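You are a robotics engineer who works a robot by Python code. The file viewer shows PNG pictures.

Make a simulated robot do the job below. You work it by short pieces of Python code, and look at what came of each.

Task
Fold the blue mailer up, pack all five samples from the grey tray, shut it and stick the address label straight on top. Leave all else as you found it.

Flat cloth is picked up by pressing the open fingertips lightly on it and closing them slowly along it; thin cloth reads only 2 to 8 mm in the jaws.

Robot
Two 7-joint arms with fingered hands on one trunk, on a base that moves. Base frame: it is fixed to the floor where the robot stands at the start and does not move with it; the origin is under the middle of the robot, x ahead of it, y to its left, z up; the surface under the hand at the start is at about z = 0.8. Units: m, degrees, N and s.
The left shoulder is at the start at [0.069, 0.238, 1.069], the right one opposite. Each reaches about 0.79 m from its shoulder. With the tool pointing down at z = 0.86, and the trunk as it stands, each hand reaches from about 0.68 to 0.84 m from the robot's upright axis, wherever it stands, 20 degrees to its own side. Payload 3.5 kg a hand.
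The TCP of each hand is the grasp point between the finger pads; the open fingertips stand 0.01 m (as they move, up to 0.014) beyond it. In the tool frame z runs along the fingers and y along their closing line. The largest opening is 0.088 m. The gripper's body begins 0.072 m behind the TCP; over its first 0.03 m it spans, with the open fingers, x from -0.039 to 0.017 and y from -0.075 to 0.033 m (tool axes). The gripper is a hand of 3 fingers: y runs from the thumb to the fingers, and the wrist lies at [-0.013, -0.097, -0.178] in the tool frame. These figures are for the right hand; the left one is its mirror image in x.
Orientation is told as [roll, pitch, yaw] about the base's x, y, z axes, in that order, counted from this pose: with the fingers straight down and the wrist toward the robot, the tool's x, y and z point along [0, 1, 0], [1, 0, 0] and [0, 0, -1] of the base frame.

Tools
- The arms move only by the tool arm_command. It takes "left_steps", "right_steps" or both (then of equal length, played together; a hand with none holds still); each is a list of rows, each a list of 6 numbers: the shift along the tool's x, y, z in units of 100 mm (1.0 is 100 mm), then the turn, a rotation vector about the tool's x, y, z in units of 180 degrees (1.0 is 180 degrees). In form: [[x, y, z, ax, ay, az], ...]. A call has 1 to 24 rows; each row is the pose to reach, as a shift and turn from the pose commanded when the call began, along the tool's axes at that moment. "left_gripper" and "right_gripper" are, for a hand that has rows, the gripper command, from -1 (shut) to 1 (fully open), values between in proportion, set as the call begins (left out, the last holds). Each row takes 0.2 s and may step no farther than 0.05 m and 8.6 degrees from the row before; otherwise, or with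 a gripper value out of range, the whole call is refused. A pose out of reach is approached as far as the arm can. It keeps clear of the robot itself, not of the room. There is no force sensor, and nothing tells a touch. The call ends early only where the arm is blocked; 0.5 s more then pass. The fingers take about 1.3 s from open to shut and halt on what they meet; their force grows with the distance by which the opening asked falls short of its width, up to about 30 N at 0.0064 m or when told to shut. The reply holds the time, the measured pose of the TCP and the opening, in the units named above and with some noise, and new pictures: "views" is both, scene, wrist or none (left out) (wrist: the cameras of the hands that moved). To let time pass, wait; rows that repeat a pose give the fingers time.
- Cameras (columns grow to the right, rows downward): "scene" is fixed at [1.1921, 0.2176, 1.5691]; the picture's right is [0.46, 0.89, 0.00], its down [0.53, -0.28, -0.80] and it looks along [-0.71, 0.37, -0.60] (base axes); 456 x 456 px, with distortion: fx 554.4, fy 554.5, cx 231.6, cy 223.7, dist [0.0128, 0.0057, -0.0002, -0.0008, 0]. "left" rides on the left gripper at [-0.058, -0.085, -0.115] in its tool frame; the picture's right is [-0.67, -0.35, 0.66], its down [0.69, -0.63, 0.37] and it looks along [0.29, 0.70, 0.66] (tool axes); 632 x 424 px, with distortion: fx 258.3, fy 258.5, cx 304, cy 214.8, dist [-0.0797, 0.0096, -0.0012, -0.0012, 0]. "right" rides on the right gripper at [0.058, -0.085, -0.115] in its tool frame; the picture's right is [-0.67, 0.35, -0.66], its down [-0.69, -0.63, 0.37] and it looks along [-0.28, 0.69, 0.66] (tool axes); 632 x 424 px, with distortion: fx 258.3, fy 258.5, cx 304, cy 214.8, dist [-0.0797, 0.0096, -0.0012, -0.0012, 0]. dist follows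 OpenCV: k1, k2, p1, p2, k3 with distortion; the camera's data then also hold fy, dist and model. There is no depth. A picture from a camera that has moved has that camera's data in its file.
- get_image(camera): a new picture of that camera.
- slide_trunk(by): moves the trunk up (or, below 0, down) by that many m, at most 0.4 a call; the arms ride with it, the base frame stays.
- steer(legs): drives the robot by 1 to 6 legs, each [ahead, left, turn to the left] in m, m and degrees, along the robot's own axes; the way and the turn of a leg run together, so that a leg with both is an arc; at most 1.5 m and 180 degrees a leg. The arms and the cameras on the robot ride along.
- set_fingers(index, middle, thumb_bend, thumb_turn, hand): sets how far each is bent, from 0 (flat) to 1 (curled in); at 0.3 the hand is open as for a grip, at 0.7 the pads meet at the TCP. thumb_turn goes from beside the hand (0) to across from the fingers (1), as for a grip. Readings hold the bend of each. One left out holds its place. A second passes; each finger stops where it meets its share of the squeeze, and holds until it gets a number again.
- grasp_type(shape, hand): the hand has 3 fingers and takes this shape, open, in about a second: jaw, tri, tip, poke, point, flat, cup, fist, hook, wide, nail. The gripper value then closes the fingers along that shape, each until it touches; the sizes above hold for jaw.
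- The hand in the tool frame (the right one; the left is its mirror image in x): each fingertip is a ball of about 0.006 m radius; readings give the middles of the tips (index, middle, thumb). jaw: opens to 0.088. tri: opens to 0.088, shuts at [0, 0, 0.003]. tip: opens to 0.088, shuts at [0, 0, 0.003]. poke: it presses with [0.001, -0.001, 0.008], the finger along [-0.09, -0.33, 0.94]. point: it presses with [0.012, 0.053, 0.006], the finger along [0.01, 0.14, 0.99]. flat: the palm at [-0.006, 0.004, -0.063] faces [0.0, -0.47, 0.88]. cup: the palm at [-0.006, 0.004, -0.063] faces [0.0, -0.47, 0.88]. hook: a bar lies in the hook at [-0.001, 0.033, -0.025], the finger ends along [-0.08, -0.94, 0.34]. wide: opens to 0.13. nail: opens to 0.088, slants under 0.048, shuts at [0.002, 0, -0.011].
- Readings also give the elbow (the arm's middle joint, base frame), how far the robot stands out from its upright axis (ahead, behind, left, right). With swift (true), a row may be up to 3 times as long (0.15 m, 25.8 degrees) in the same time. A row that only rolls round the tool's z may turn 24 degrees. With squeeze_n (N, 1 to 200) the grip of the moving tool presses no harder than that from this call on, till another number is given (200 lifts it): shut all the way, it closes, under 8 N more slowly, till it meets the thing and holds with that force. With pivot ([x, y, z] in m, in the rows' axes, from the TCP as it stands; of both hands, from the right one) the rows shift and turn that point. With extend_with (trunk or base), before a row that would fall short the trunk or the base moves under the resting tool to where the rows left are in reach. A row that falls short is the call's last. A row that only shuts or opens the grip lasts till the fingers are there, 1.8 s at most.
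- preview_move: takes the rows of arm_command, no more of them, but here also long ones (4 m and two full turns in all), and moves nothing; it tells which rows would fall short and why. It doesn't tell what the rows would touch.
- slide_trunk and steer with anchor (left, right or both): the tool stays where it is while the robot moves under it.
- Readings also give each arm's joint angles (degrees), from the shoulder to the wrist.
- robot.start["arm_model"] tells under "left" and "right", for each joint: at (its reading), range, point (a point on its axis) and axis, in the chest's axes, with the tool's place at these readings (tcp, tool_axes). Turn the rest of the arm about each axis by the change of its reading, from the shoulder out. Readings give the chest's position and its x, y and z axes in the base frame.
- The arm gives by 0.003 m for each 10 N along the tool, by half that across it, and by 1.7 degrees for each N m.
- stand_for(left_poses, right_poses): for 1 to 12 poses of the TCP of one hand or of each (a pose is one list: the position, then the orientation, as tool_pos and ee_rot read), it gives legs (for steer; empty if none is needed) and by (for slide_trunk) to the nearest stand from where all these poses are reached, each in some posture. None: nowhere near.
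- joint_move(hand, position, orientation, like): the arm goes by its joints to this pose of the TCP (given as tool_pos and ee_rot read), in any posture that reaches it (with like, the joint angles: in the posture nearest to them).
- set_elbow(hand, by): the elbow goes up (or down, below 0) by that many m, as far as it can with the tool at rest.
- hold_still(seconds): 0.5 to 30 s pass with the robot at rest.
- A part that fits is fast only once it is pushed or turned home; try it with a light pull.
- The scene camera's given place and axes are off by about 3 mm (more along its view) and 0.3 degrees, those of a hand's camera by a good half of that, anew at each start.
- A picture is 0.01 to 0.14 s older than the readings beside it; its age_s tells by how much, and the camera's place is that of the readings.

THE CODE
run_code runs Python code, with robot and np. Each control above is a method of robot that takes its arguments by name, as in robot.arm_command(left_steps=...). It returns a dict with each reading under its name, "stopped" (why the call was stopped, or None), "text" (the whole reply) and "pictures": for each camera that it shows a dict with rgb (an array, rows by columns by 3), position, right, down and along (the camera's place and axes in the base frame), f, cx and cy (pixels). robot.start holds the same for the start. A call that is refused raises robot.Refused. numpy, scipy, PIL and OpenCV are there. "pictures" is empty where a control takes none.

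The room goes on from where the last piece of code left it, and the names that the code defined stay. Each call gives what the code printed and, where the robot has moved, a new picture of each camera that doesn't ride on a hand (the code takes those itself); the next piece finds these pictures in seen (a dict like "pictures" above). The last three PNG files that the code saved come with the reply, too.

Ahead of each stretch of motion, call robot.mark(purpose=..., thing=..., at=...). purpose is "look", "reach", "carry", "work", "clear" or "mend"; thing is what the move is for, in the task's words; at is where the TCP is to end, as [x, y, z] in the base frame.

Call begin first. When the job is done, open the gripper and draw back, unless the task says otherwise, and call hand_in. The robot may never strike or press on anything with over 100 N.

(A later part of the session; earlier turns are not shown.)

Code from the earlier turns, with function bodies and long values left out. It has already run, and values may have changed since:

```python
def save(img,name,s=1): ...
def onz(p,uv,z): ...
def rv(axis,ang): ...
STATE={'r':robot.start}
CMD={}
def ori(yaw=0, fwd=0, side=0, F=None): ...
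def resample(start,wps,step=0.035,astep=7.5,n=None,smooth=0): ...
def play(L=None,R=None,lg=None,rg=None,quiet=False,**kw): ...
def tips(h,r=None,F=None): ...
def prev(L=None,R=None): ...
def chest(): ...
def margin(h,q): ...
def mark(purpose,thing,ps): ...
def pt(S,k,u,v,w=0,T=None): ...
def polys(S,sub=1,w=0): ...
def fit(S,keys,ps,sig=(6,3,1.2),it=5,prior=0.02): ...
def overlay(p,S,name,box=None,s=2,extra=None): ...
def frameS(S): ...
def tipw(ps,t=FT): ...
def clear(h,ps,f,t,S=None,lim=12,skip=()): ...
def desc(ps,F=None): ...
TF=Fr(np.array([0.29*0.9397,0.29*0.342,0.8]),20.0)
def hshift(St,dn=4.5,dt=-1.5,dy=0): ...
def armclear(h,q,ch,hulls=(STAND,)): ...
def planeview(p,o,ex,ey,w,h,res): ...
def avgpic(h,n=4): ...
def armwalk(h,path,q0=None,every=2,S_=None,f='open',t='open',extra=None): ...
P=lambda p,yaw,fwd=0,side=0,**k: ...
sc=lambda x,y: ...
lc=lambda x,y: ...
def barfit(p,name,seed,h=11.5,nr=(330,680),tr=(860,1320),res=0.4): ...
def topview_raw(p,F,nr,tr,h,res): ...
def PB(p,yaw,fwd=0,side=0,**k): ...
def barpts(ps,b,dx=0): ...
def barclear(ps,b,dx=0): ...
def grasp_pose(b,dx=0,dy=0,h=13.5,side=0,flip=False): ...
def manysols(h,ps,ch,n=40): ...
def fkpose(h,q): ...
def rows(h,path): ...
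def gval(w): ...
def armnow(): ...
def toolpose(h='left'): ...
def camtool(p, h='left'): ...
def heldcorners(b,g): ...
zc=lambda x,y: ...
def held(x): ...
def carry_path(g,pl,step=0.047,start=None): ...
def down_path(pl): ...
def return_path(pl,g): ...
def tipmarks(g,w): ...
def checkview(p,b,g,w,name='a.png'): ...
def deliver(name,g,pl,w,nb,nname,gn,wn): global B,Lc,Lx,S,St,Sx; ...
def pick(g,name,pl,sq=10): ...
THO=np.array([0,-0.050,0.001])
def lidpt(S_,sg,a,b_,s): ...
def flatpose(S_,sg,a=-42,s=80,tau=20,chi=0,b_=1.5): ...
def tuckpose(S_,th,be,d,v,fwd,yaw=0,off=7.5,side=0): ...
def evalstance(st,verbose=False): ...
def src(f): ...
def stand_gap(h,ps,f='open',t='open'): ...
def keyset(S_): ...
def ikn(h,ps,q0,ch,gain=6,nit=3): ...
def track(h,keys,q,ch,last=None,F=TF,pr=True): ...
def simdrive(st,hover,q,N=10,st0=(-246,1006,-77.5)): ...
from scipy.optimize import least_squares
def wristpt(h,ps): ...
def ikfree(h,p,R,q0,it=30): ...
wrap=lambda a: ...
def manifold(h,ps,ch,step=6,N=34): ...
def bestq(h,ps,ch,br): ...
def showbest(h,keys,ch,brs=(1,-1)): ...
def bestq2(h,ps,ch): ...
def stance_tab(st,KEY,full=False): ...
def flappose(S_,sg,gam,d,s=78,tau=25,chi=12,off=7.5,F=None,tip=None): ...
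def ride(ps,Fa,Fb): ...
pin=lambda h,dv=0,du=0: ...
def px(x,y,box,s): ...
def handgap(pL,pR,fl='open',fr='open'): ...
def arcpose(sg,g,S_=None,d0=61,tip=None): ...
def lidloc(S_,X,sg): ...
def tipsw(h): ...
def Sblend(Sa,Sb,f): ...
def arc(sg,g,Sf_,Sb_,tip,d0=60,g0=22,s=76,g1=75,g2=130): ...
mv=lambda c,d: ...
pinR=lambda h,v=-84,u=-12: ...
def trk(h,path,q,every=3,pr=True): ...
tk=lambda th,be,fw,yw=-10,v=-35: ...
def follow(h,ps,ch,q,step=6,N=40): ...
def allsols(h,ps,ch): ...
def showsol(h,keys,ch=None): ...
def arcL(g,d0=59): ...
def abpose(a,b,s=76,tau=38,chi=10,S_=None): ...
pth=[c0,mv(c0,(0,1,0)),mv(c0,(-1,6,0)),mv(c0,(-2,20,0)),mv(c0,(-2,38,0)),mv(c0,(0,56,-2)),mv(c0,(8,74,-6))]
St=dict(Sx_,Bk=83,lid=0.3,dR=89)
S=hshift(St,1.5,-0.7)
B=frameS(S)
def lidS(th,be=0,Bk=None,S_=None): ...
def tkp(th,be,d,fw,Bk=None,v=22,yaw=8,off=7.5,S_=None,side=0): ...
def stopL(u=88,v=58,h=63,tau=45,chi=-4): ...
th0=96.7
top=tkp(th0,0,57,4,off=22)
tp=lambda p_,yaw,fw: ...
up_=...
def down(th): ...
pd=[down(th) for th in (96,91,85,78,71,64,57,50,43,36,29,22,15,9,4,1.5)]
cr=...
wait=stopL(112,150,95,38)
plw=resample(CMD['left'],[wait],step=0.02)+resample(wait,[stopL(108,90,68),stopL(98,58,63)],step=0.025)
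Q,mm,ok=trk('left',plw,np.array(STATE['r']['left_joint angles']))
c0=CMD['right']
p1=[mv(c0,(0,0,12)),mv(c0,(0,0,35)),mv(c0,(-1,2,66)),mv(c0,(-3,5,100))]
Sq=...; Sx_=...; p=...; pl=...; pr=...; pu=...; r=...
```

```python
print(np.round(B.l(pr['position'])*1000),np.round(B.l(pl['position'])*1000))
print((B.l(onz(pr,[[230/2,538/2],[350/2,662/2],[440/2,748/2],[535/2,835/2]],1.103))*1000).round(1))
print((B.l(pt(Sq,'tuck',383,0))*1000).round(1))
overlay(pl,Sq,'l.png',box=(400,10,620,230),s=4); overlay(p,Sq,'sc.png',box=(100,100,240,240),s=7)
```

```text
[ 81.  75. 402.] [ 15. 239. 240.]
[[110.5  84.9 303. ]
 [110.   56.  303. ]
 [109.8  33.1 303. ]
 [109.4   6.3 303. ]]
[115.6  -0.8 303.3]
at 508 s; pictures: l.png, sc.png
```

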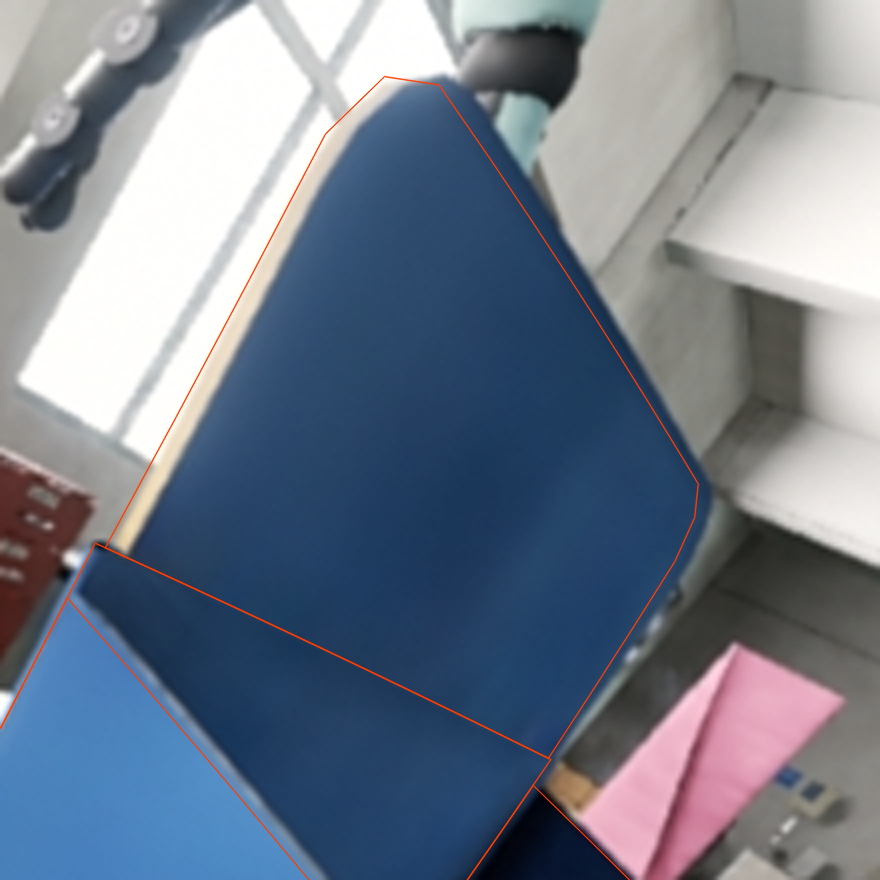

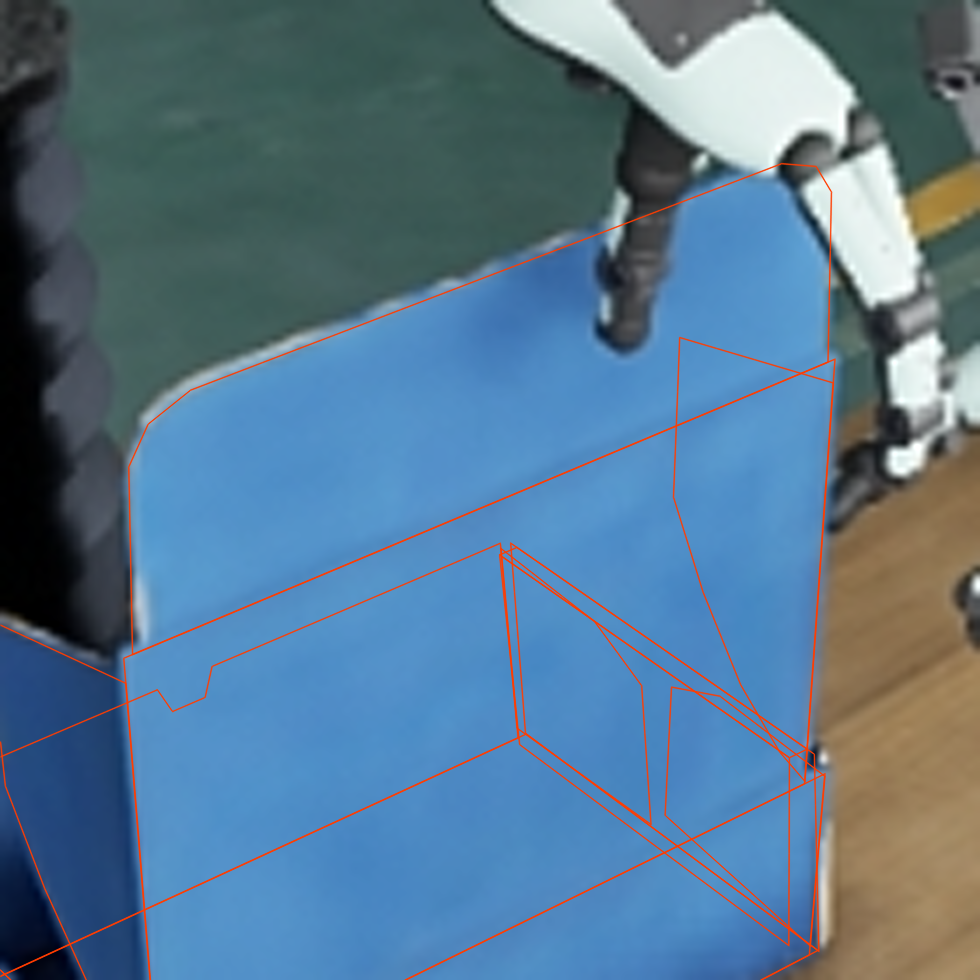

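```python
def down(th):
    f=(th0-th)/th0; Bk=83.5+4.5*min(1,f*3); return tkp(th,0,55-6*f,4+16*f,Bk)
pd1=[down(th) for th in (95,90,84,77,70,63,56,49,43)]
mark('work','blue mailer lid',down(1.5))
r=play(R=pd1)
p=avgpic('scene',2); pl=avgpic('left',2); pr=avgpic('right',2)
Sx_=fit(dict(Sx_,Bk=88,lid=49),['u','v','yaw','Bk','lid','tuck'],[p],sig=(5,3,1.2)); Sq=hshift(Sx_,1.0,-0.7)
print(np.round(TF.l(frameS(Sq).o)*1000,1),frameS(Sq).yaw-TF.yaw,[lidloc(Sq,x,1).round(1) for x in tipsw('right')])
overlay(p,Sx_,'sc.png',box=(20,20,320,310),s=3); overlay(pl,Sq,'l.png'); overlay(pr,Sq,'r.png')
```

```text
t 510.0 stopped None base [-0.1902, 0.3616, 15.8] chest [-0.2005, 0.3615, 1.2275]
  left tcp [ 97.7 149.9 150.3] err [ 1.7  0.1 -0.5] 0.1 w 0.0618 bend [0.43, 0.43, 0.41, 0.99] q [63, 54, -90, 72, -134, -34, -55] elb [-218.  412.  358.]
      tips [[132.2, 143.6, 155.9], [133.4, 149.0, 143.1], [60.9, 148.0, 147.4]]
  right tcp [-18.5  30.  237. ] err [-1.4  1.3 -0.7] 0.4 w 0.0843 bend [0.3, 0.3, 0.0, 0.98] q [53, 12, -47, 114, 53, -132, 107] elb [-177. -250.  246.]
      tips [[28.2, 41.5, 245.6], [32.0, 27.7, 245.8], [-67.0, 22.4, 226.3]]
{'u': -116.1, 'v': 17.4, 'yaw': -18.2, 'F': 89.0, 'h': 0.0, 'rx': 0.0, 'ry': 0.0, 'Bk': 89.4, 'eFL': 90.0, 'eFR': 90.0, 'eBL': 90.0, 'lid': 23.5, 'eBR': 90.9, 'sR': 90.0, 'rollR': 180.0, 'sL': 90.0, 'rollL': 180.0, 'dR': 89.0, 'dL': 90.0, 'tuck': 0.1} 10
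[ 38.9 379.4   0. ] 4.799308318270569 [array([ -92.9, -104. ,  137.5]), array([-107.2, -105.1,  137.2]), array([-93.2,  -7. , 157.4])]
at 510 s; pictures: scene, sc.png, l.png, r.png
```

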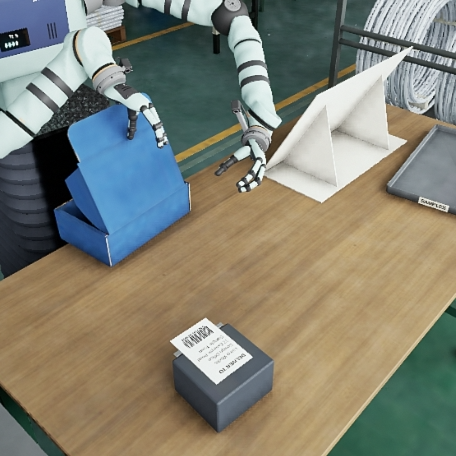

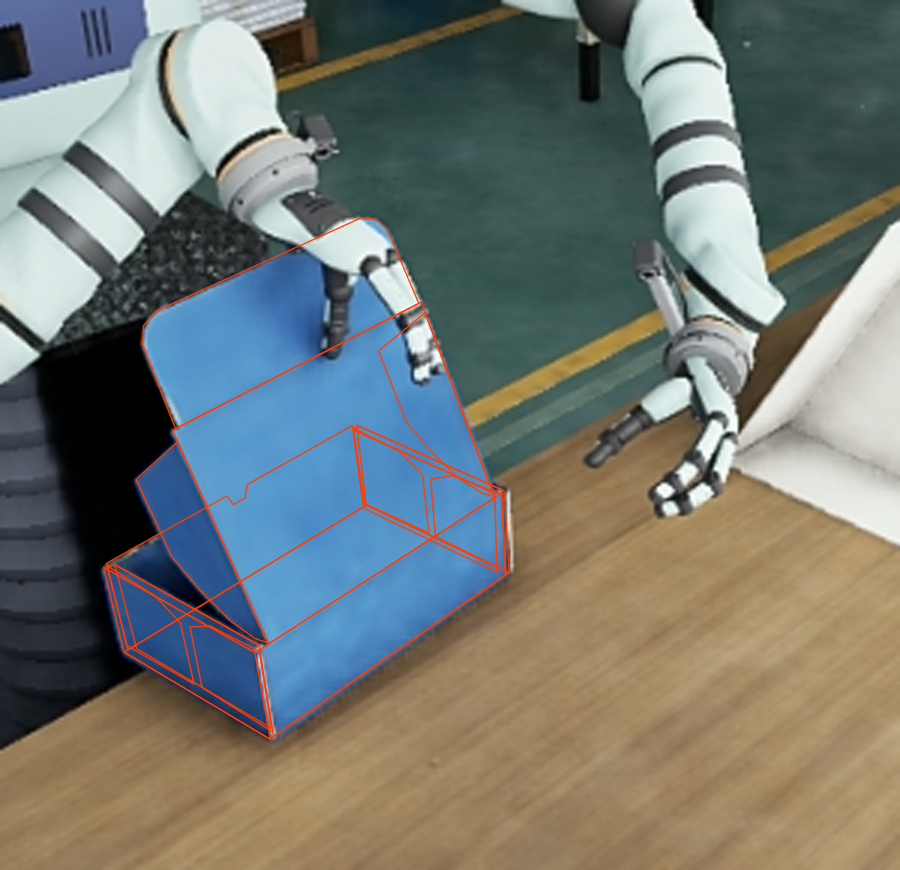

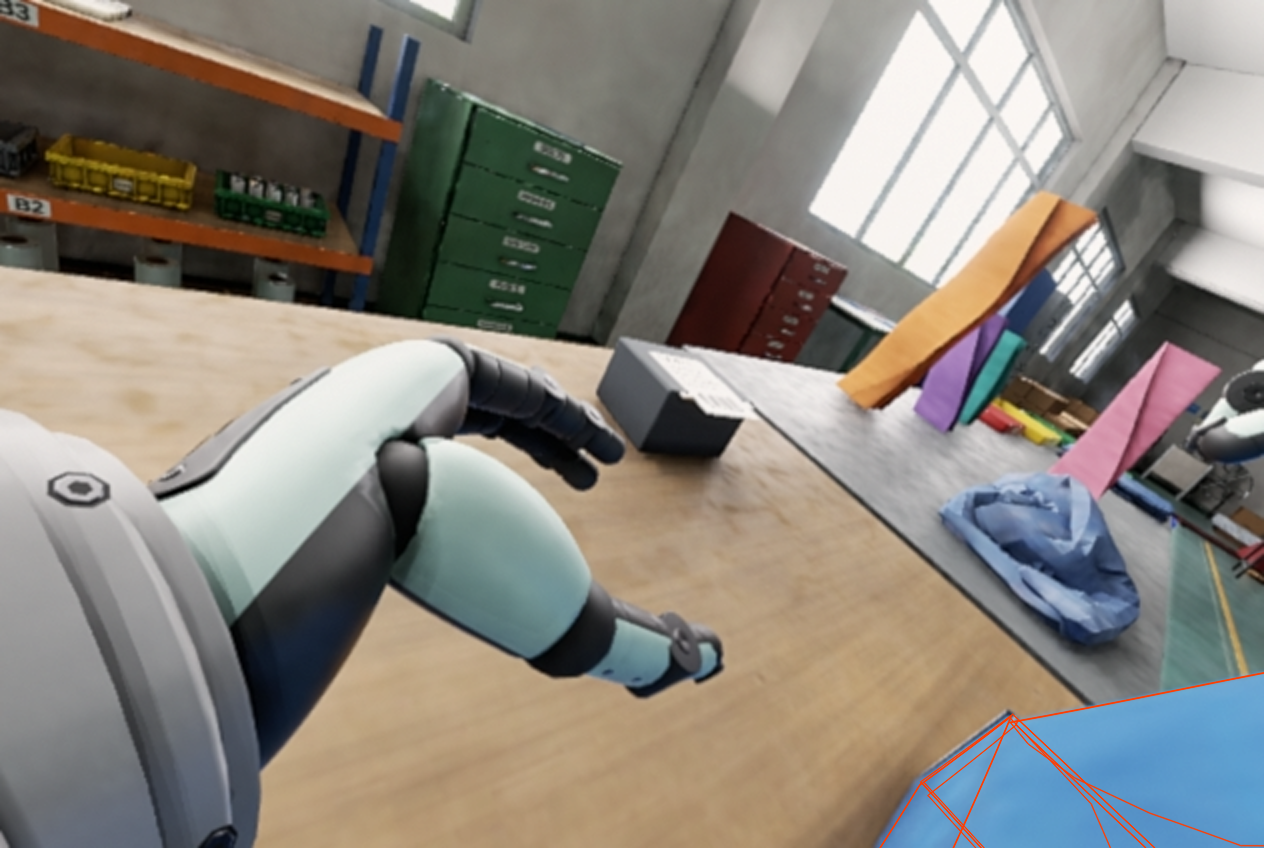

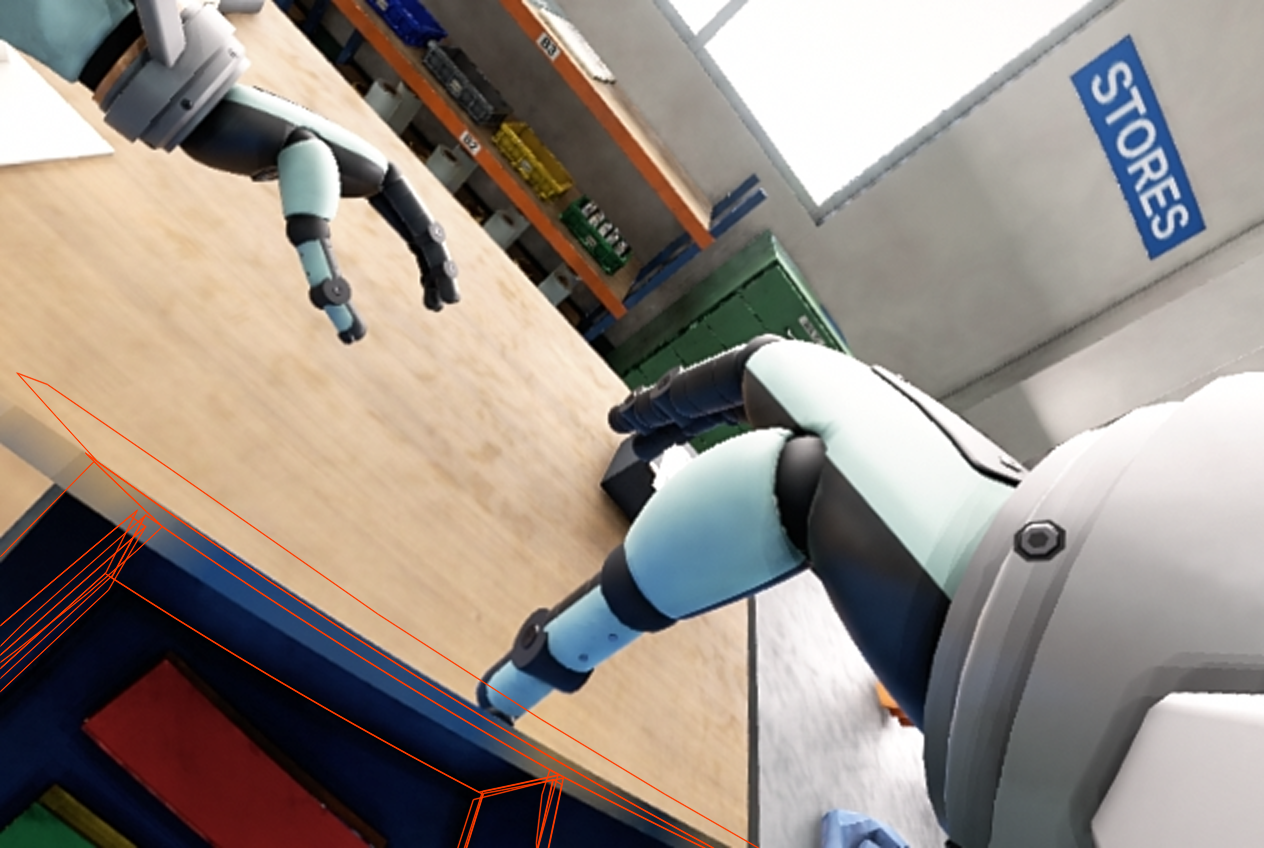

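```python
p=avgpic('scene',4); pl=avgpic('left',2); pr=avgpic('right',3)
Sx_=fit(Sx_,['u','v','yaw','Bk','lid','dR','h','ry'],[p],sig=(3,1.2)); Sq=hshift(Sx_,1.0,-0.7)
print(np.round(TF.l(frameS(Sq).o)*1000,1),frameS(Sq).yaw-TF.yaw,np.round(TF.l(polys(Sq)['base'])*1000))
overlay(p,None,'sc.png',box=(45,150,135,275),s=8)
im=np.clip(pr['rgb'].astype(float)/255,0,1)**0.55*255; save(im[200:424,0:400],'r.png',3)
overlay(pl,None,'l.png',box=(420,330,632,424),s=5)
print(STATE['r']['text'][:1500])
```

```text
{'u': -115.5, 'v': 17.2, 'yaw': -18.1, 'F': 89.0, 'h': -0.8, 'rx': 0.0, 'ry': -1.1, 'Bk': 88.3, 'eFL': 90.0, 'eFR': 90.0, 'eBL': 90.0, 'lid': 23.5, 'eBR': 90.9, 'sR': 90.0, 'rollR': 180.0, 'sL': 90.0, 'rollL': 180.0, 'dR': 86.6, 'dL': 90.0, 'tuck': 0.1} 6
[ 39.6 379.4   0. ] 4.918321903536 [[-28. 248.  -1.]
 [-50. 497.  -1.]
 [108. 511.   2.]
 [129. 262.   2.]]
time: 510.0
left_tool_pos: [0.3237, 0.6606, 0.9503]
left_ee_rot: [-70.1, -3.0, 11.5]
left_grip_width: 0.0618
left_shape: jaw
left_bend: [0.43, 0.43, 0.41, 0.99]
left_fingertips: [[-0.0052, 0.035, 0.0034], [0.0087, 0.0353, 0.0027], [-0.0002, -0.0368, 0.0034]]
left_joint angles: [63.3, 54.5, -90.1, 72.0, -134.4, -34.1, -55.1]
left_elbow: [-0.0443, 0.8411, 1.1583]
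right_tool_pos: [0.239, 0.5168, 1.037]
right_ee_rot: [-0.4, -12.9, 21.6]
right_grip_width: 0.0843
right_shape: jaw
right_bend: [0.3, 0.3, 0.0, 0.98]
right_fingertips: [[0.0049, 0.0485, 0.0022], [-0.0093, 0.0504, 0.0026], [-0.0008, -0.0503, -0.0005]]
right_joint angles: [53.1, 12.5, -47.3, 113.6, 53.3, -132.2, 107.2]
right_elbow: [0.1506, 0.2069, 1.0462]
right joints allow a turn about the tool's z of: [30.0, -320.0]
trunk travel left (down, up): [-0.303, 0.151]
robot x, y, heading: [-0.1902, 0.3616, 15.8]
stands out: [0.638, 0.263, 0.496, 0.313]
chest position: [-0.2005, 0.3615, 1.2275]
chest axes: [[0.9606, 0.2702, -0.0644], [-0.2708, 0.9626, -0.001], [0.0618, 0.0184, 0.9979]]
at 510 s; pictures: sc.png, r.png, l.png
```

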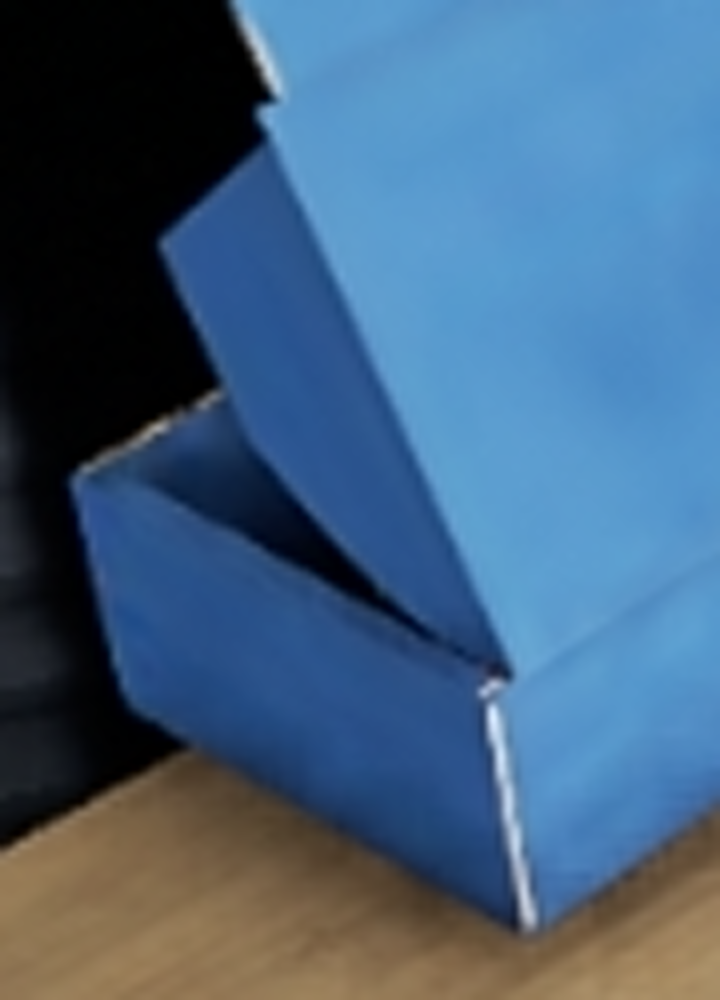

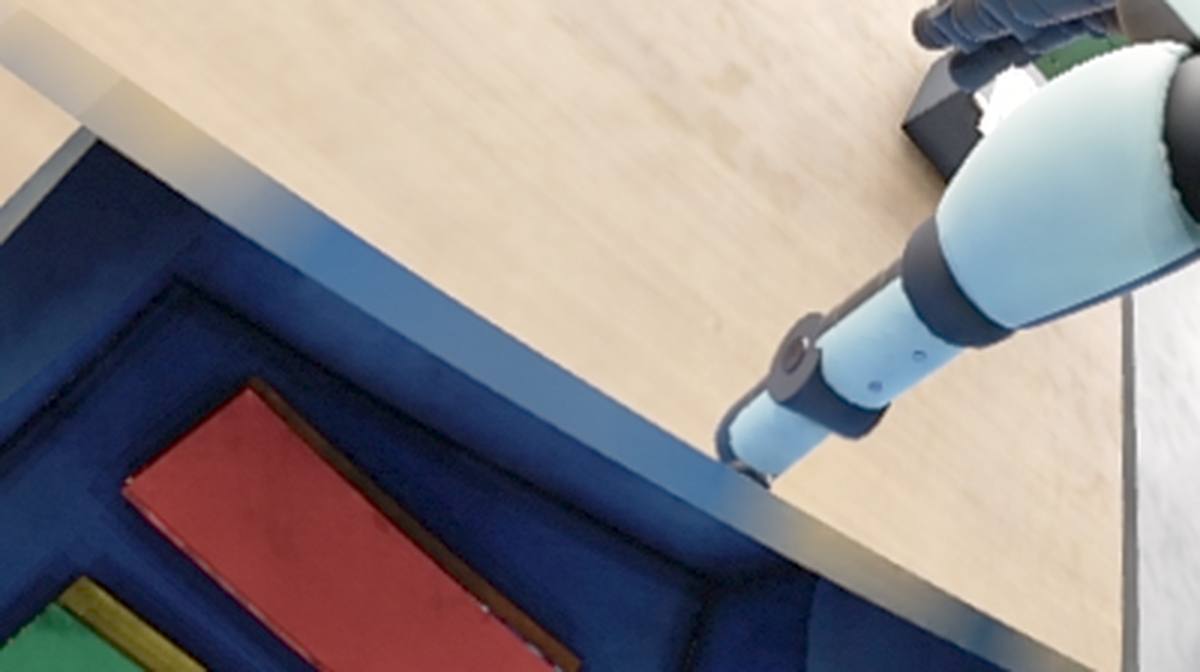

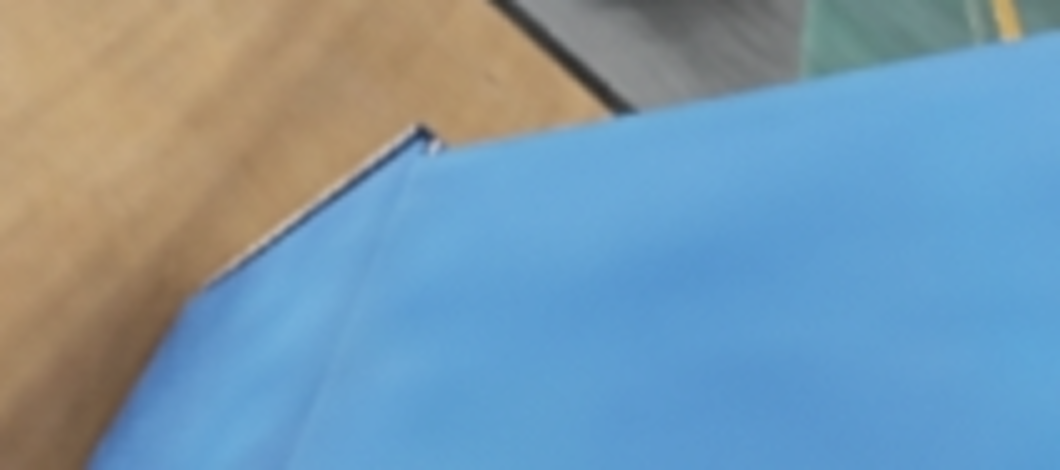

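```python
St=dict(Sx_,h=0,ry=0,Bk=89.4,lid=23.5,dR=88); S=hshift(St,0.5,-0.7); B=frameS(S)
TLs=np.array(STATE['r']['left_fingertips'])
def rimR(tau,F=None):
    f=lambda x:((F or B).R.T@ori(x[0],x[1],-(90-tau),F or B)@(TLs[0]-TLs[2]))[1:]*1000
    x=least_squares(f,[0,0]).x; return ori(x[0],x[1],-(90-tau),F or B),x
RR,x=rimR(52); print(x,(B.R.T@RR@(TLs-TLs[2]).T*1000).T.round(1))
def rim(u=-12,v=124,h=86,R=None,F=None):
    R=RR if R is None else R; return ((F or B).w(np.array([u,v,h])/1000)-R@TLs[2],R)
print(desc(CMD['left']),tips('left').round())
Rm=resample(CMD['left'],[rim()],n=4)
way=[(B.w([0.150,0.150,0.140]),Rm[0][1]),(B.w([0.090,0.158,0.126]),Rm[1][1]),rim(0,145,112),rim(-12,129,101)]
pl_=resample(CMD['left'],way,step=0.03,smooth=1)
print([clear('left',p_,'open','open',S,lim=14) for p_ in pl_],[stand_gap('left',p_)[1] for p_ in pl_],[handgap(p_,CMD['right']) for p_ in pl_[-4:]])
drag=[(rim(h=75,v=131)[0]+TF.R@np.array([0.095,-0.02,0])*s_,RR) for s_ in np.linspace(0,1,5)]
Q,mm,ok=trk('left',pl_+drag,np.array(STATE['r']['left_joint angles']),every=2); print(mm,ok,[round(armclear('left',q,chest())[0]) for q in Q])
prev(pl_+drag)
```

```text
[ 3.13810155 -2.45495925] [[72.  -0.   0. ]
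 [71.3 11.4 -8. ]
 [ 0.   0.   0. ]]
([210.0, 113.0, 151.0], [[0.13, 0.32, -0.94], [0.97, -0.23, 0.05], [-0.2, -0.92, -0.34]]) [[244. 100. 156.]
 [246. 105. 143.]
 [175. 118. 147.]]
['', '', '', '', '', '', '', 'lid:idxtip 10 | dL:idxtip 10 | sL:midtip 14 | rL:midtip 14'] [50, 74, 97, 120, 146, 165, 186, 204] [('cam', 'cam', 130), ('cam', 'cam', 105), ('cam', 'cam', 83), ('cam', 'cam', 81)]
   0 [61, 60, -89, 81, -134, -27, -62]  [-60, 460, 366]
   2 [50, 69, -77, 99, -133, -8, -81]  [-102, 505, 362]
   4 [26, 67, -50, 114, -147, 20, -95]  [-163, 530, 312]
   6 [8, 48, -25, 124, -161, 59, -125] FAIL [-231, 494, 216]
   8 [-4, 31, -14, 121, -161, 65, -148] FAIL [-303, 440, 162]
   10 [10, 38, -24, 113, -161, 61, -134] FAIL [-226, 454, 186]
   12 [27, 45, -41, 104, -161, 51, -115] FAIL [-147, 456, 231]
3.181042189779788 False [49, 67, 87, 111, 139, 171, 187, 193, 184, 169, 158, 155, 151]
every row is in reach
left fingertips at the last pose, as now bent (base frame): [[0.275, 0.626, 0.875], [0.27, 0.636, 0.867], [0.21, 0.596, 0.875]]
at 510 s; pictures: scene
```

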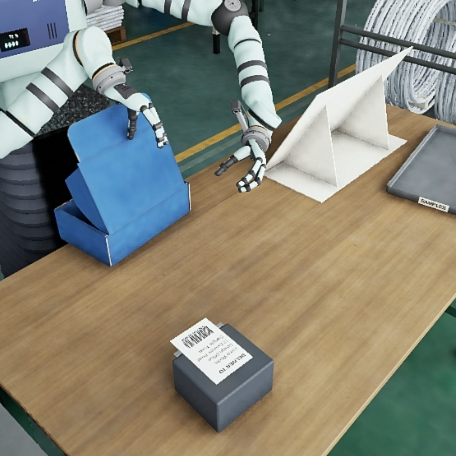

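```python
ch=chest()
def brA(ps):
    Q=[q for q in allsols('left',ps,ch) if q[4]<-40]
    if not Q: return None
    q=max(Q,key=lambda q:margin('left',q)); return np.round(q).astype(int).tolist(),round(margin('left',q))
for tau in (30,38,45,52):
    R_,x=rimR(tau)
    for u in (-12,5):
        a=rim(u,R=R_); b=(a[0]+TF.R@np.array([0.095,-0.02,0]),R_)
        way=[(B.w([0.150,0.150,0.140]),resample(CMD['left'],[a],n=4)[0][1]),(B.w([0.095,0.156,0.126]),resample(CMD['left'],[a],n=4)[1][1]),rim(u+12,145,112,R_),a,b]
        Q,mm,ok=trk('left',resample(CMD['left'],way,step=0.03),np.array(STATE['r']['left_joint angles']),pr=False)
        print(tau,u,brA(a),brA(b),'track',round(mm),ok,np.round(Q[-5]).astype(int).tolist(),np.round(Q[-1]).astype(int).tolist())
```

```text
30 -12 ([-7, 26, -14, 117, -143, 45, -147], 21) ([70, 57, -111, 101, -41, -37, -139], 33) track 10 True [1, 49, -30, 119, -152, 27, -108] [19, 43, -37, 101, -145, 25, -110]
30 5 ([-4, 29, -16, 114, -142, 43, -144], 22) ([70, 56, -110, 98, -44, -34, -137], 35) track 13 True [4, 48, -31, 116, -150, 27, -109] [22, 43, -39, 97, -141, 24, -112]
38 -12 ([-6, 25, -14, 121, -157, 55, -144], 7) ([14, 32, -24, 103, -153, 46, -131], 11) track 3 True [1, 45, -26, 123, -159, 43, -117] [17, 38, -31, 104, -154, 41, -120]
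38 5 ([-3, 27, -16, 118, -156, 53, -141], 8) ([18, 34, -26, 100, -150, 44, -129], 14) track 5 True [4, 45, -27, 119, -158, 41, -115] [21, 39, -33, 100, -151, 39, -119]
45 -12 None ([18, 36, -29, 106, -162, 53, -124], 2) track 8 False [-1, 38, -18, 122, -156, 55, -135] [21, 40, -32, 104, -156, 48, -122]
45 5 None ([23, 40, -34, 102, -159, 48, -118], 5) track 3 False [3, 37, -19, 121, -161, 57, -133] [21, 35, -29, 102, -160, 51, -125]
52 -12 None None track 3 False [0, 37, -16, 124, -161, 67, -141] [30, 47, -44, 106, -161, 51, -111]
52 5 None None track 5 False [3, 40, -18, 121, -159, 65, -137] [34, 48, -47, 102, -159, 49, -109]
at 510 s; pictures: none, as the robot has not moved
```

```python
def rimR(tau,dv=2.0,F=None):
    f=lambda x:((F or B).R.T@ori(x[0],x[1],-(90-tau),F or B)@(TLs[0]-TLs[2]))[1:]*1000-[dv,0]
    x=least_squares(f,[0,0]).x; return ori(x[0],x[1],-(90-tau),F or B),x
RR,x=rimR(36); print(x,(B.R.T@RR@(TLs-TLs[2]).T*1000).T.round(1))
hov=rim(-6,129,100); Rm=resample(CMD['left'],[hov],n=4)
way=[(B.w([0.150,0.148,0.140]),Rm[0][1]),(B.w([0.095,0.155,0.126]),Rm[1][1]),rim(8,144,112),hov]
pl_=resample(CMD['left'],way,step=0.03,smooth=1)
drag=[(rim(-6,125.5,74)[0]+TF.R@np.array([0.1,-0.012,0])*s_,RR) for s_ in np.linspace(0,1,5)]
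Q,mm,ok=trk('left',pl_+drag,np.array(STATE['r']['left_joint angles']),every=2); print(mm,ok)
print([clear('left',p_,'open','open',S,lim=12) for p_ in pl_],[handgap(p_,CMD['right']) for p_ in pl_[-2:]])
c0=CMD['right']; pr_=[mv(c0,(4,0,3)),mv(c0,(10,0,8)),mv(c0,(14,0,14)),mv(c0,(15,0,20))]
txt=robot.preview_move(left_steps=rows('left',pl_+drag))['text']; print(txt[:120])
if txt.startswith('every row'):
    mark('mend','blue mailer',hov)
    r=play(pl_,pr_)
    p=avgpic('scene',3); pl=avgpic('left',3); pr=avgpic('right',2)
    Sx_=fit(dict(St,lid=20),['u','v','yaw','Bk','lid'],[p],sig=(3,1.2)); Sq=hshift(Sx_,0.5,-0.7)
    print(np.round(TF.l(frameS(Sq).o)*1000,1),frameS(Sq).yaw-TF.yaw)
    overlay(p,Sx_,'sc.png',box=(20,20,320,310),s=3); overlay(pl,Sq,'l.png'); overlay(pr,Sq,'r.png')
```

```text
[ 3.93255435 -3.22453418] [[ 71.9   2.    0. ]
 [ 71.   10.7 -10.8]
 [  0.    0.    0. ]]
   0 [60, 60, -88, 81, -133, -28, -62]  [-62, 460, 361]
   2 [47, 67, -75, 97, -130, -13, -81]  [-107, 505, 350]
   4 [16, 61, -40, 113, -139, 17, -104]  [-195, 525, 273]
   6 [-1, 42, -25, 122, -161, 42, -116]  [-276, 480, 192]
   8 [4, 39, -28, 114, -158, 38, -118]  [-257, 465, 185]
   10 [13, 38, -29, 105, -153, 37, -119]  [-212, 450, 188]
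   11 [17, 38, -31, 100, -149, 36, -120]  [-190, 441, 193]
3.441717540187426 True
['', '', '', '', '', '', 'sL:midtip 11 | rL:midtip 11'] [('cam', 'cam', 120), ('cam', 'cam', 116)]
every row is in reach
left fingertips at the last pose, as now bent (base frame): [[0.284, 0.635, 0.874], [0.28, 0.642, 
t 512.6 stopped None base [-0.1902, 0.3616, 15.8] chest [-0.1997, 0.3617, 1.2279]
  left tcp [ 31.9 134.1  99.8] err [ 1.3 -0.3  0. ] 0.2 w 0.0618 bend [0.43, 0.43, 0.41, 0.99] q [1, 46, -29, 123, -164, 41, -109] elb [-263.  490.  204.]
      tips [[67.3, 130.6, 99.9], [66.4, 139.3, 89.1], [-4.7, 128.8, 100.1]]
  right tcp [ 91.   17.5 255.6] err [ 0.7  0.8 -2.1] 0.4 w 0.0856 bend [0.3, 0.3, 0.31, 0.97] q [56, 12, -44, 111, 55, -132, 105] elb [-129. -221.  261.]
      tips [[139.0, 19.6, 264.2], [140.1, 5.4, 264.4], [42.4, 20.2, 243.5]]
{'u': -124.1, 'v': 22.7, 'yaw': -15.2, 'F': 89.0, 'h': 0.0, 'rx': 0.0, 'ry': 0.0, 'Bk': 89.8, 'eFL': 90.0, 'eFR': 90.0, 'eBL': 90.0, 'lid': 12.1, 'eBR': 90.9, 'sR': 90.0, 'rollR': 180.0, 'sL': 90.0, 'rollL': 180.0, 'dR': 88.0, 'dL': 90.0, 'tuck': 0.1} 9
[ 29.  381.1   0. ] 7.778285176824198
at 513 s; pictures: scene, sc.png, l.png, r.png
```

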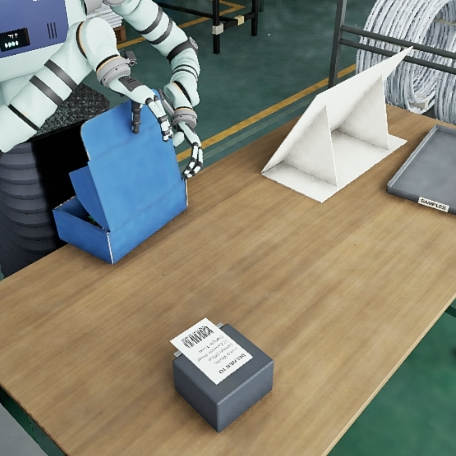

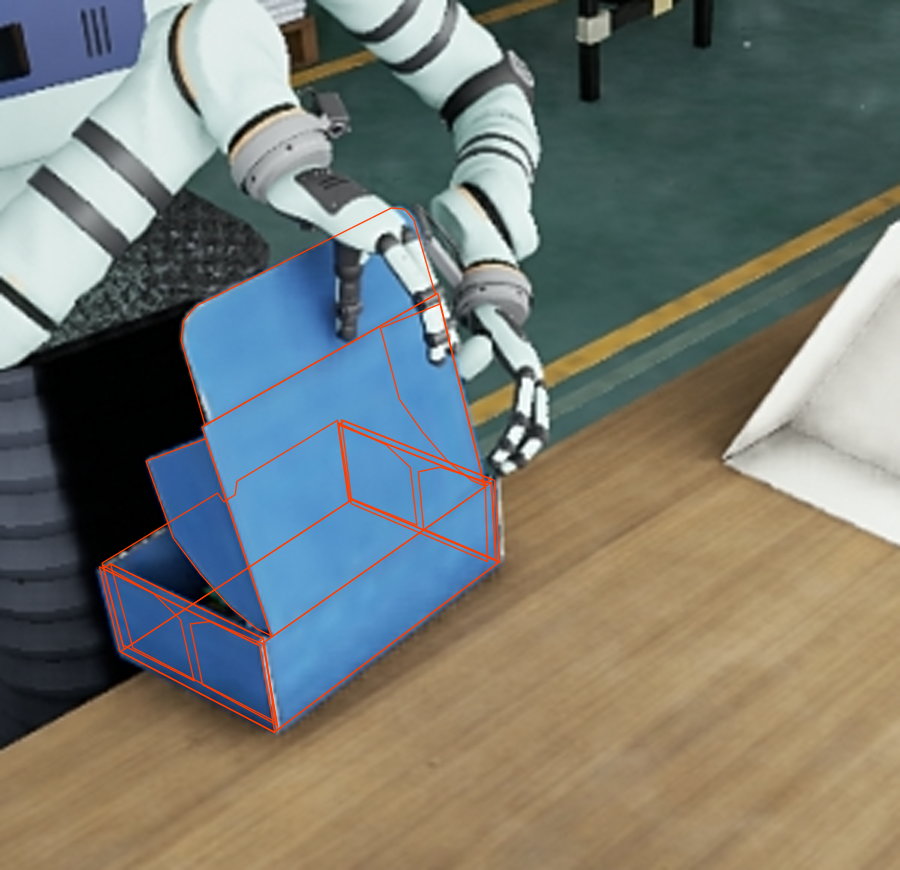

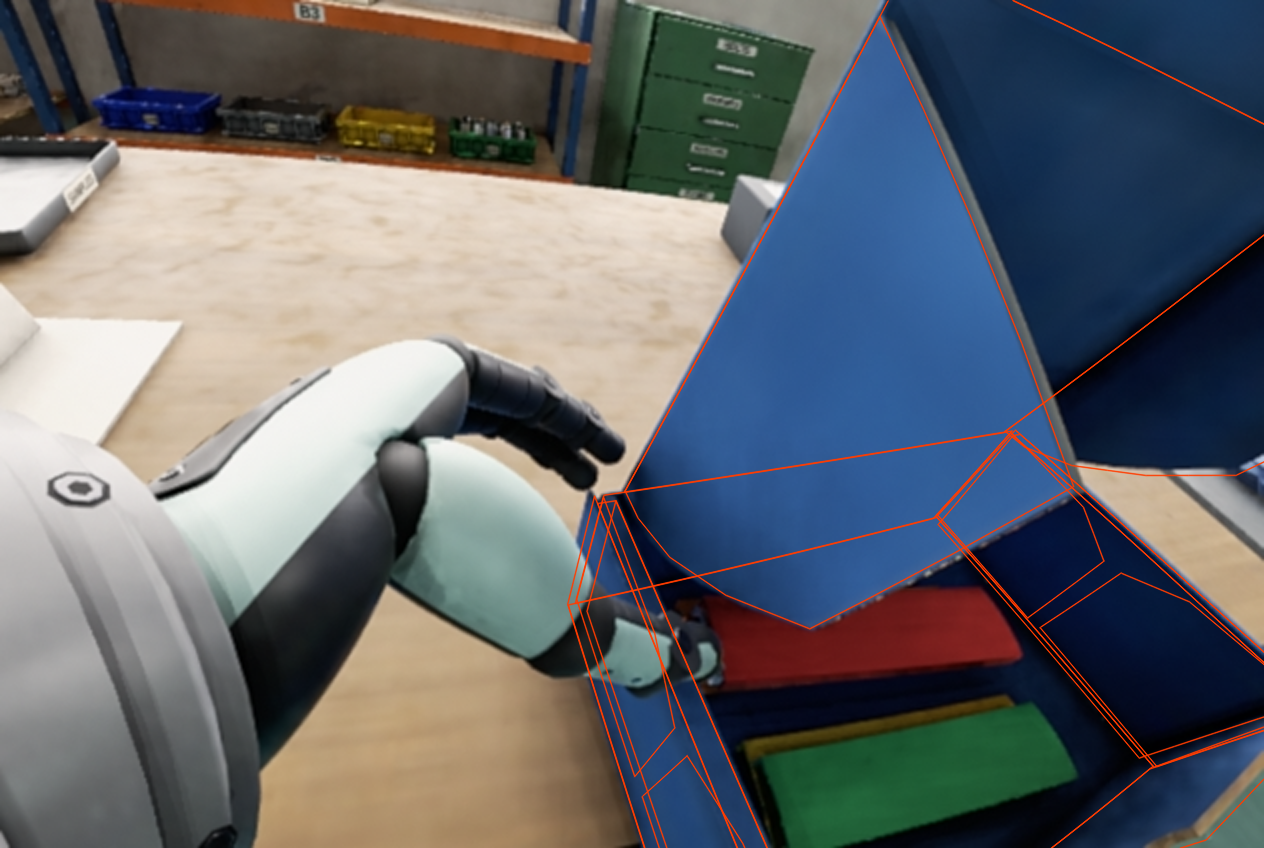

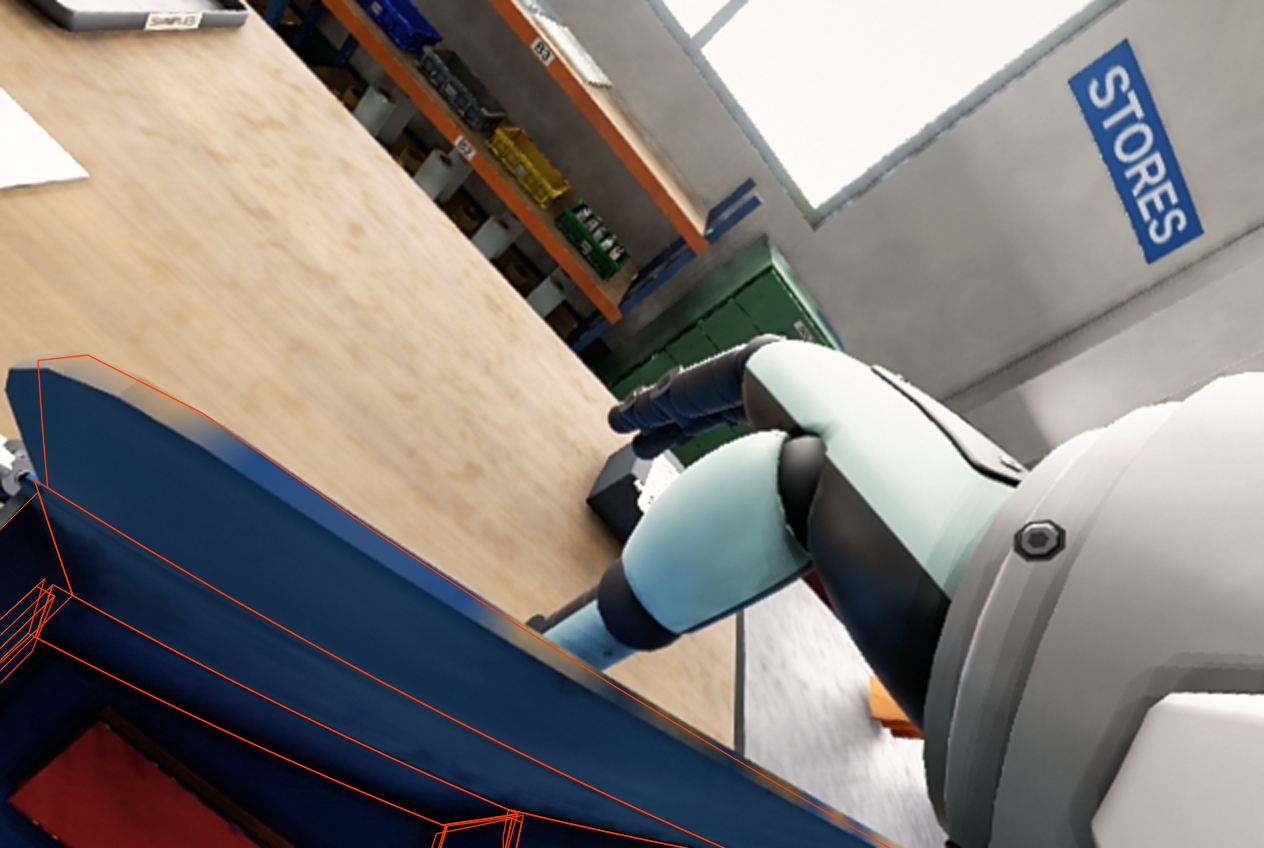

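```python
St=dict(Sx_); S=hshift(St,0.0,-0.3); B=frameS(S)
RR,x=rimR(33,1.5); RR=B.R@rv([0,1,0],0.4)@B.R.T@RR; print(x,(B.R.T@RR@(TLs-TLs[2]).T*1000).T.round(1),tips('left').round(1),[lidloc(S,x,1).round(1) for x in tipsw('right')])
l1=[rim(-2,128,96),rim(-3,125,90),rim(-3,123.5,86),rim(-3,124,82),rim(-3,125,78),rim(-3,126,74)]
c0=CMD['right']; r1=[mv(c0,(6,0,0)),mv(c0,(14,0,1)),mv(c0,(21,0,3)),mv(c0,(25,0,6))]
txt=robot.preview_move(left_steps=rows('left',l1))['text']; print(txt[:300])
if txt.startswith('every row'):
    mark('mend','blue mailer',l1[-1])
    r=play(l1,r1,squeeze_n=30)
    p=avgpic('scene',3); pl=avgpic('left',3)
    Sx_=fit(St,['u','v','yaw','Bk','lid'],[p],sig=(3,1.2)); Sq=hshift(Sx_,0.0,-0.3)
    print(np.round(TF.l(frameS(Sq).o)*1000,1),frameS(Sq).yaw-TF.yaw,tips('left',F=frameS(Sq)).round(1))
    overlay(p,Sx_,'sc.png',box=(20,20,320,310),s=3); overlay(pl,Sq,'l.png',box=(200,150,480,424),s=3.5 and 3)
```

```text
[ 3.3625354  -3.34246247] [[ 72.    1.5  -0.5]
 [ 71.    9.6 -11.8]
 [  0.    0.    0. ]] [[ 83.9 123.5  99.9]
 [ 83.4 132.3  89.1]
 [ 11.9 125.3 100.1]] [array([-104.4, -107.5,  167.2]), array([-118.7, -107.9,  167.2]), array([-98.9,  -9. , 166.8])]
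every row is in reach
left fingertips at the last pose, as now bent (base frame): [[0.171, 0.612, 0.873], [0.166, 0.618, 0.862], [0.108, 0.577, 0.874]]
t 515.0 stopped None base [-0.1902, 0.3616, 15.8] chest [-0.2021, 0.3621, 1.2282]
  left tcp [ 33.5 132.   80.6] err [-0.1  0.9  7.3] 1.2 w 0.0494 bend [0.46, 0.44, 0.5, 0.96] q [-7, 35, -22, 121, -158, 37, -122] elb [-282.  471.  177.]
      tips [[65.8, 127.1, 84.4], [67.1, 135.5, 68.4], [5.7, 125.0, 86.5]]
  right tcp [125.8   8.8 263.4] err [-0.4  0.2 -0.3] 0.4 w 0.085 bend [0.3, 0.3, 0.27, 0.97] q [60, 13, -44, 105, 54, -126, 101] elb [-118. -216.  277.]
      tips [[173.8, 8.5, 272.0], [174.2, -5.8, 272.2], [77.4, 14.0, 251.3]]
{'u': -123.8, 'v': 18.3, 'yaw': -15.5, 'F': 89.0, 'h': 0.0, 'rx': 0.0, 'ry': 0.0, 'Bk': 88.4, 'eFL': 90.0, 'eFR': 90.0, 'eBL': 90.0, 'lid': 10.5, 'eBR': 90.9, 'sR': 90.0, 'rollR': 180.0, 'sL': 90.0, 'rollL': 180.0, 'dR': 88.0, 'dL': 90.0, 'tuck': 0.1} 5
[ 30.5 377.6   0. ] 7.518448377248724 [[ 63.8 131.6  84.4]
 [ 65.  140.   68.4]
 [  3.6 129.2  86.5]]
at 515 s; pictures: scene, sc.png, l.png
```

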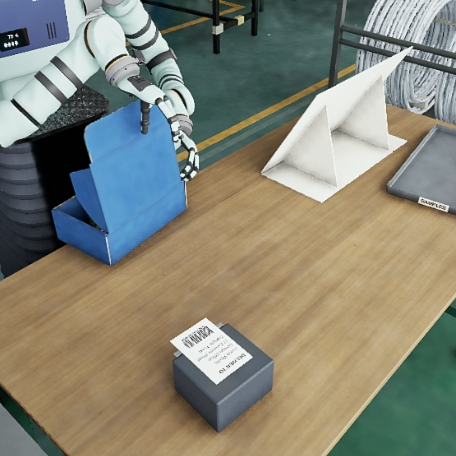

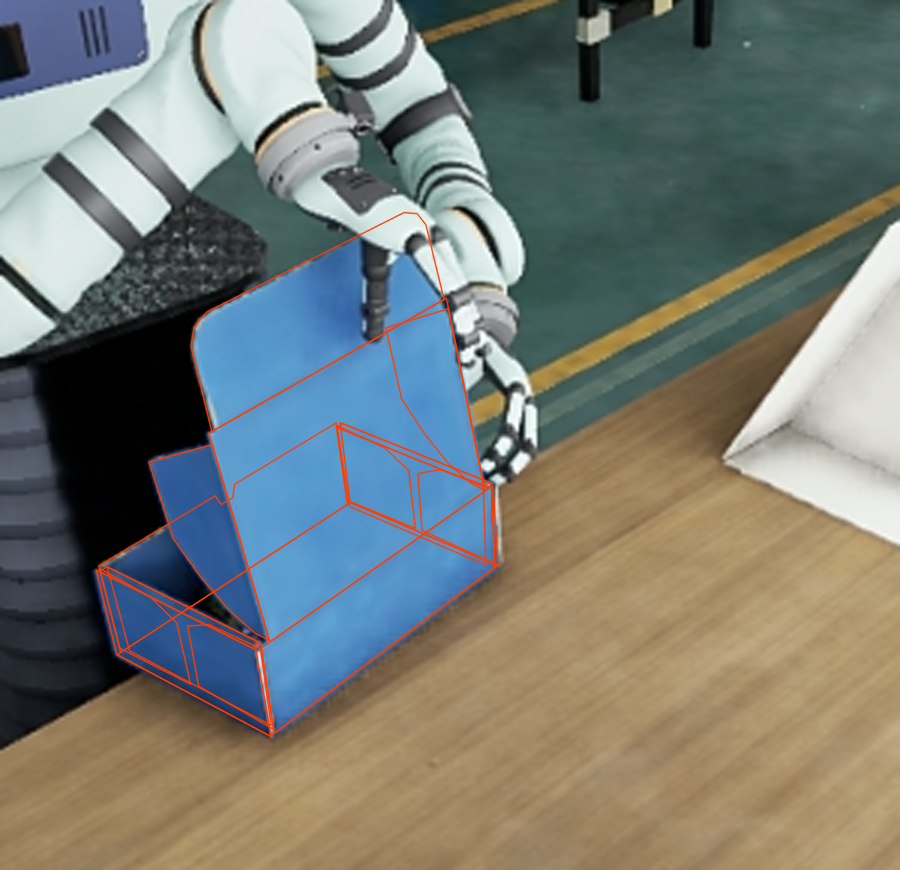

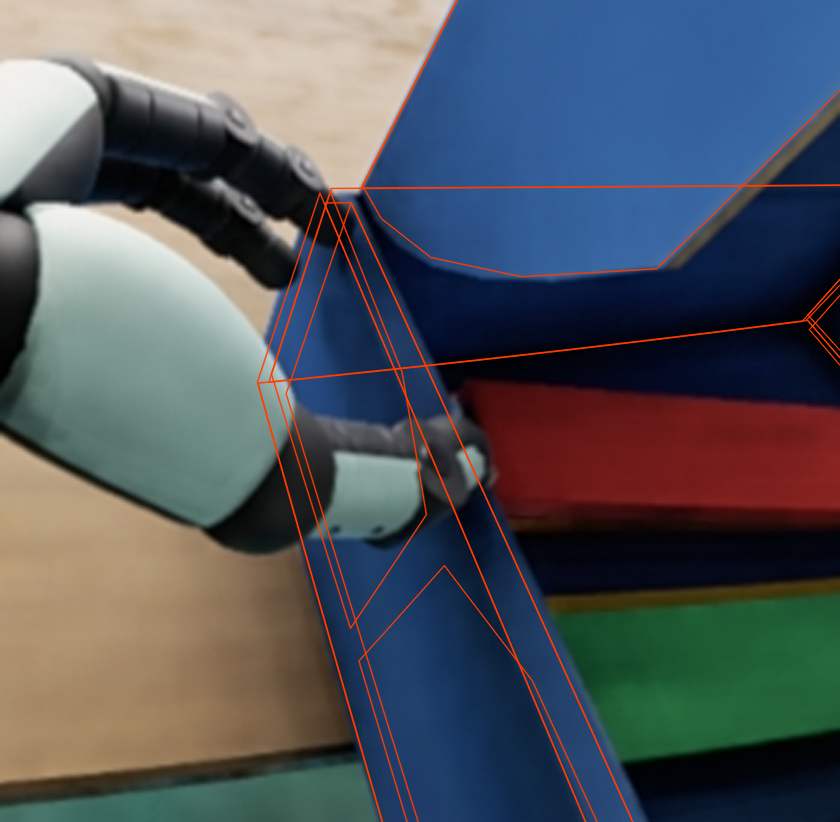

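```python
pl=avgpic('left',5); Bq=frameS(Sq)
g=pl['rgbf'][200:424,260:460]; save(np.clip((g/255)**0.7*300,0,255),'l.png',4)
for h_ in (0.8785,0.880):
    print((Bq.l(onz(pl,[px(650,820,(200,150),3),px(575,640,(200,150),3),px(440,370,(200,150),3)],h_))*1000).round(1))
print((Bq.l(onz(pl,[px(303,552,(200,150),3),px(355,738,(200,150),3),px(266,345,(200,150),3)],0.8005))*1000).round(1),np.round(Bq.l(pl['position'])*1000))
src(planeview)
```

```text
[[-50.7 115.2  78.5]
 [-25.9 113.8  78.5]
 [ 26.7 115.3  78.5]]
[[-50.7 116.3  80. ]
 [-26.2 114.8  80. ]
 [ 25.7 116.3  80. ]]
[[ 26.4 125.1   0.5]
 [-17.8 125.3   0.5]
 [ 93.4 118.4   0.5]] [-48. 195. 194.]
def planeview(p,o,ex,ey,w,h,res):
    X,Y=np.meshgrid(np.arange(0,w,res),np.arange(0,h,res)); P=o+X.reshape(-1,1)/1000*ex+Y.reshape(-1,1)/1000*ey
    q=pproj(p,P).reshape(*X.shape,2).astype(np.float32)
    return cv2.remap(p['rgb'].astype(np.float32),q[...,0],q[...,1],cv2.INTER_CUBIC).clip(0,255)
at 515 s; pictures: l.png
```

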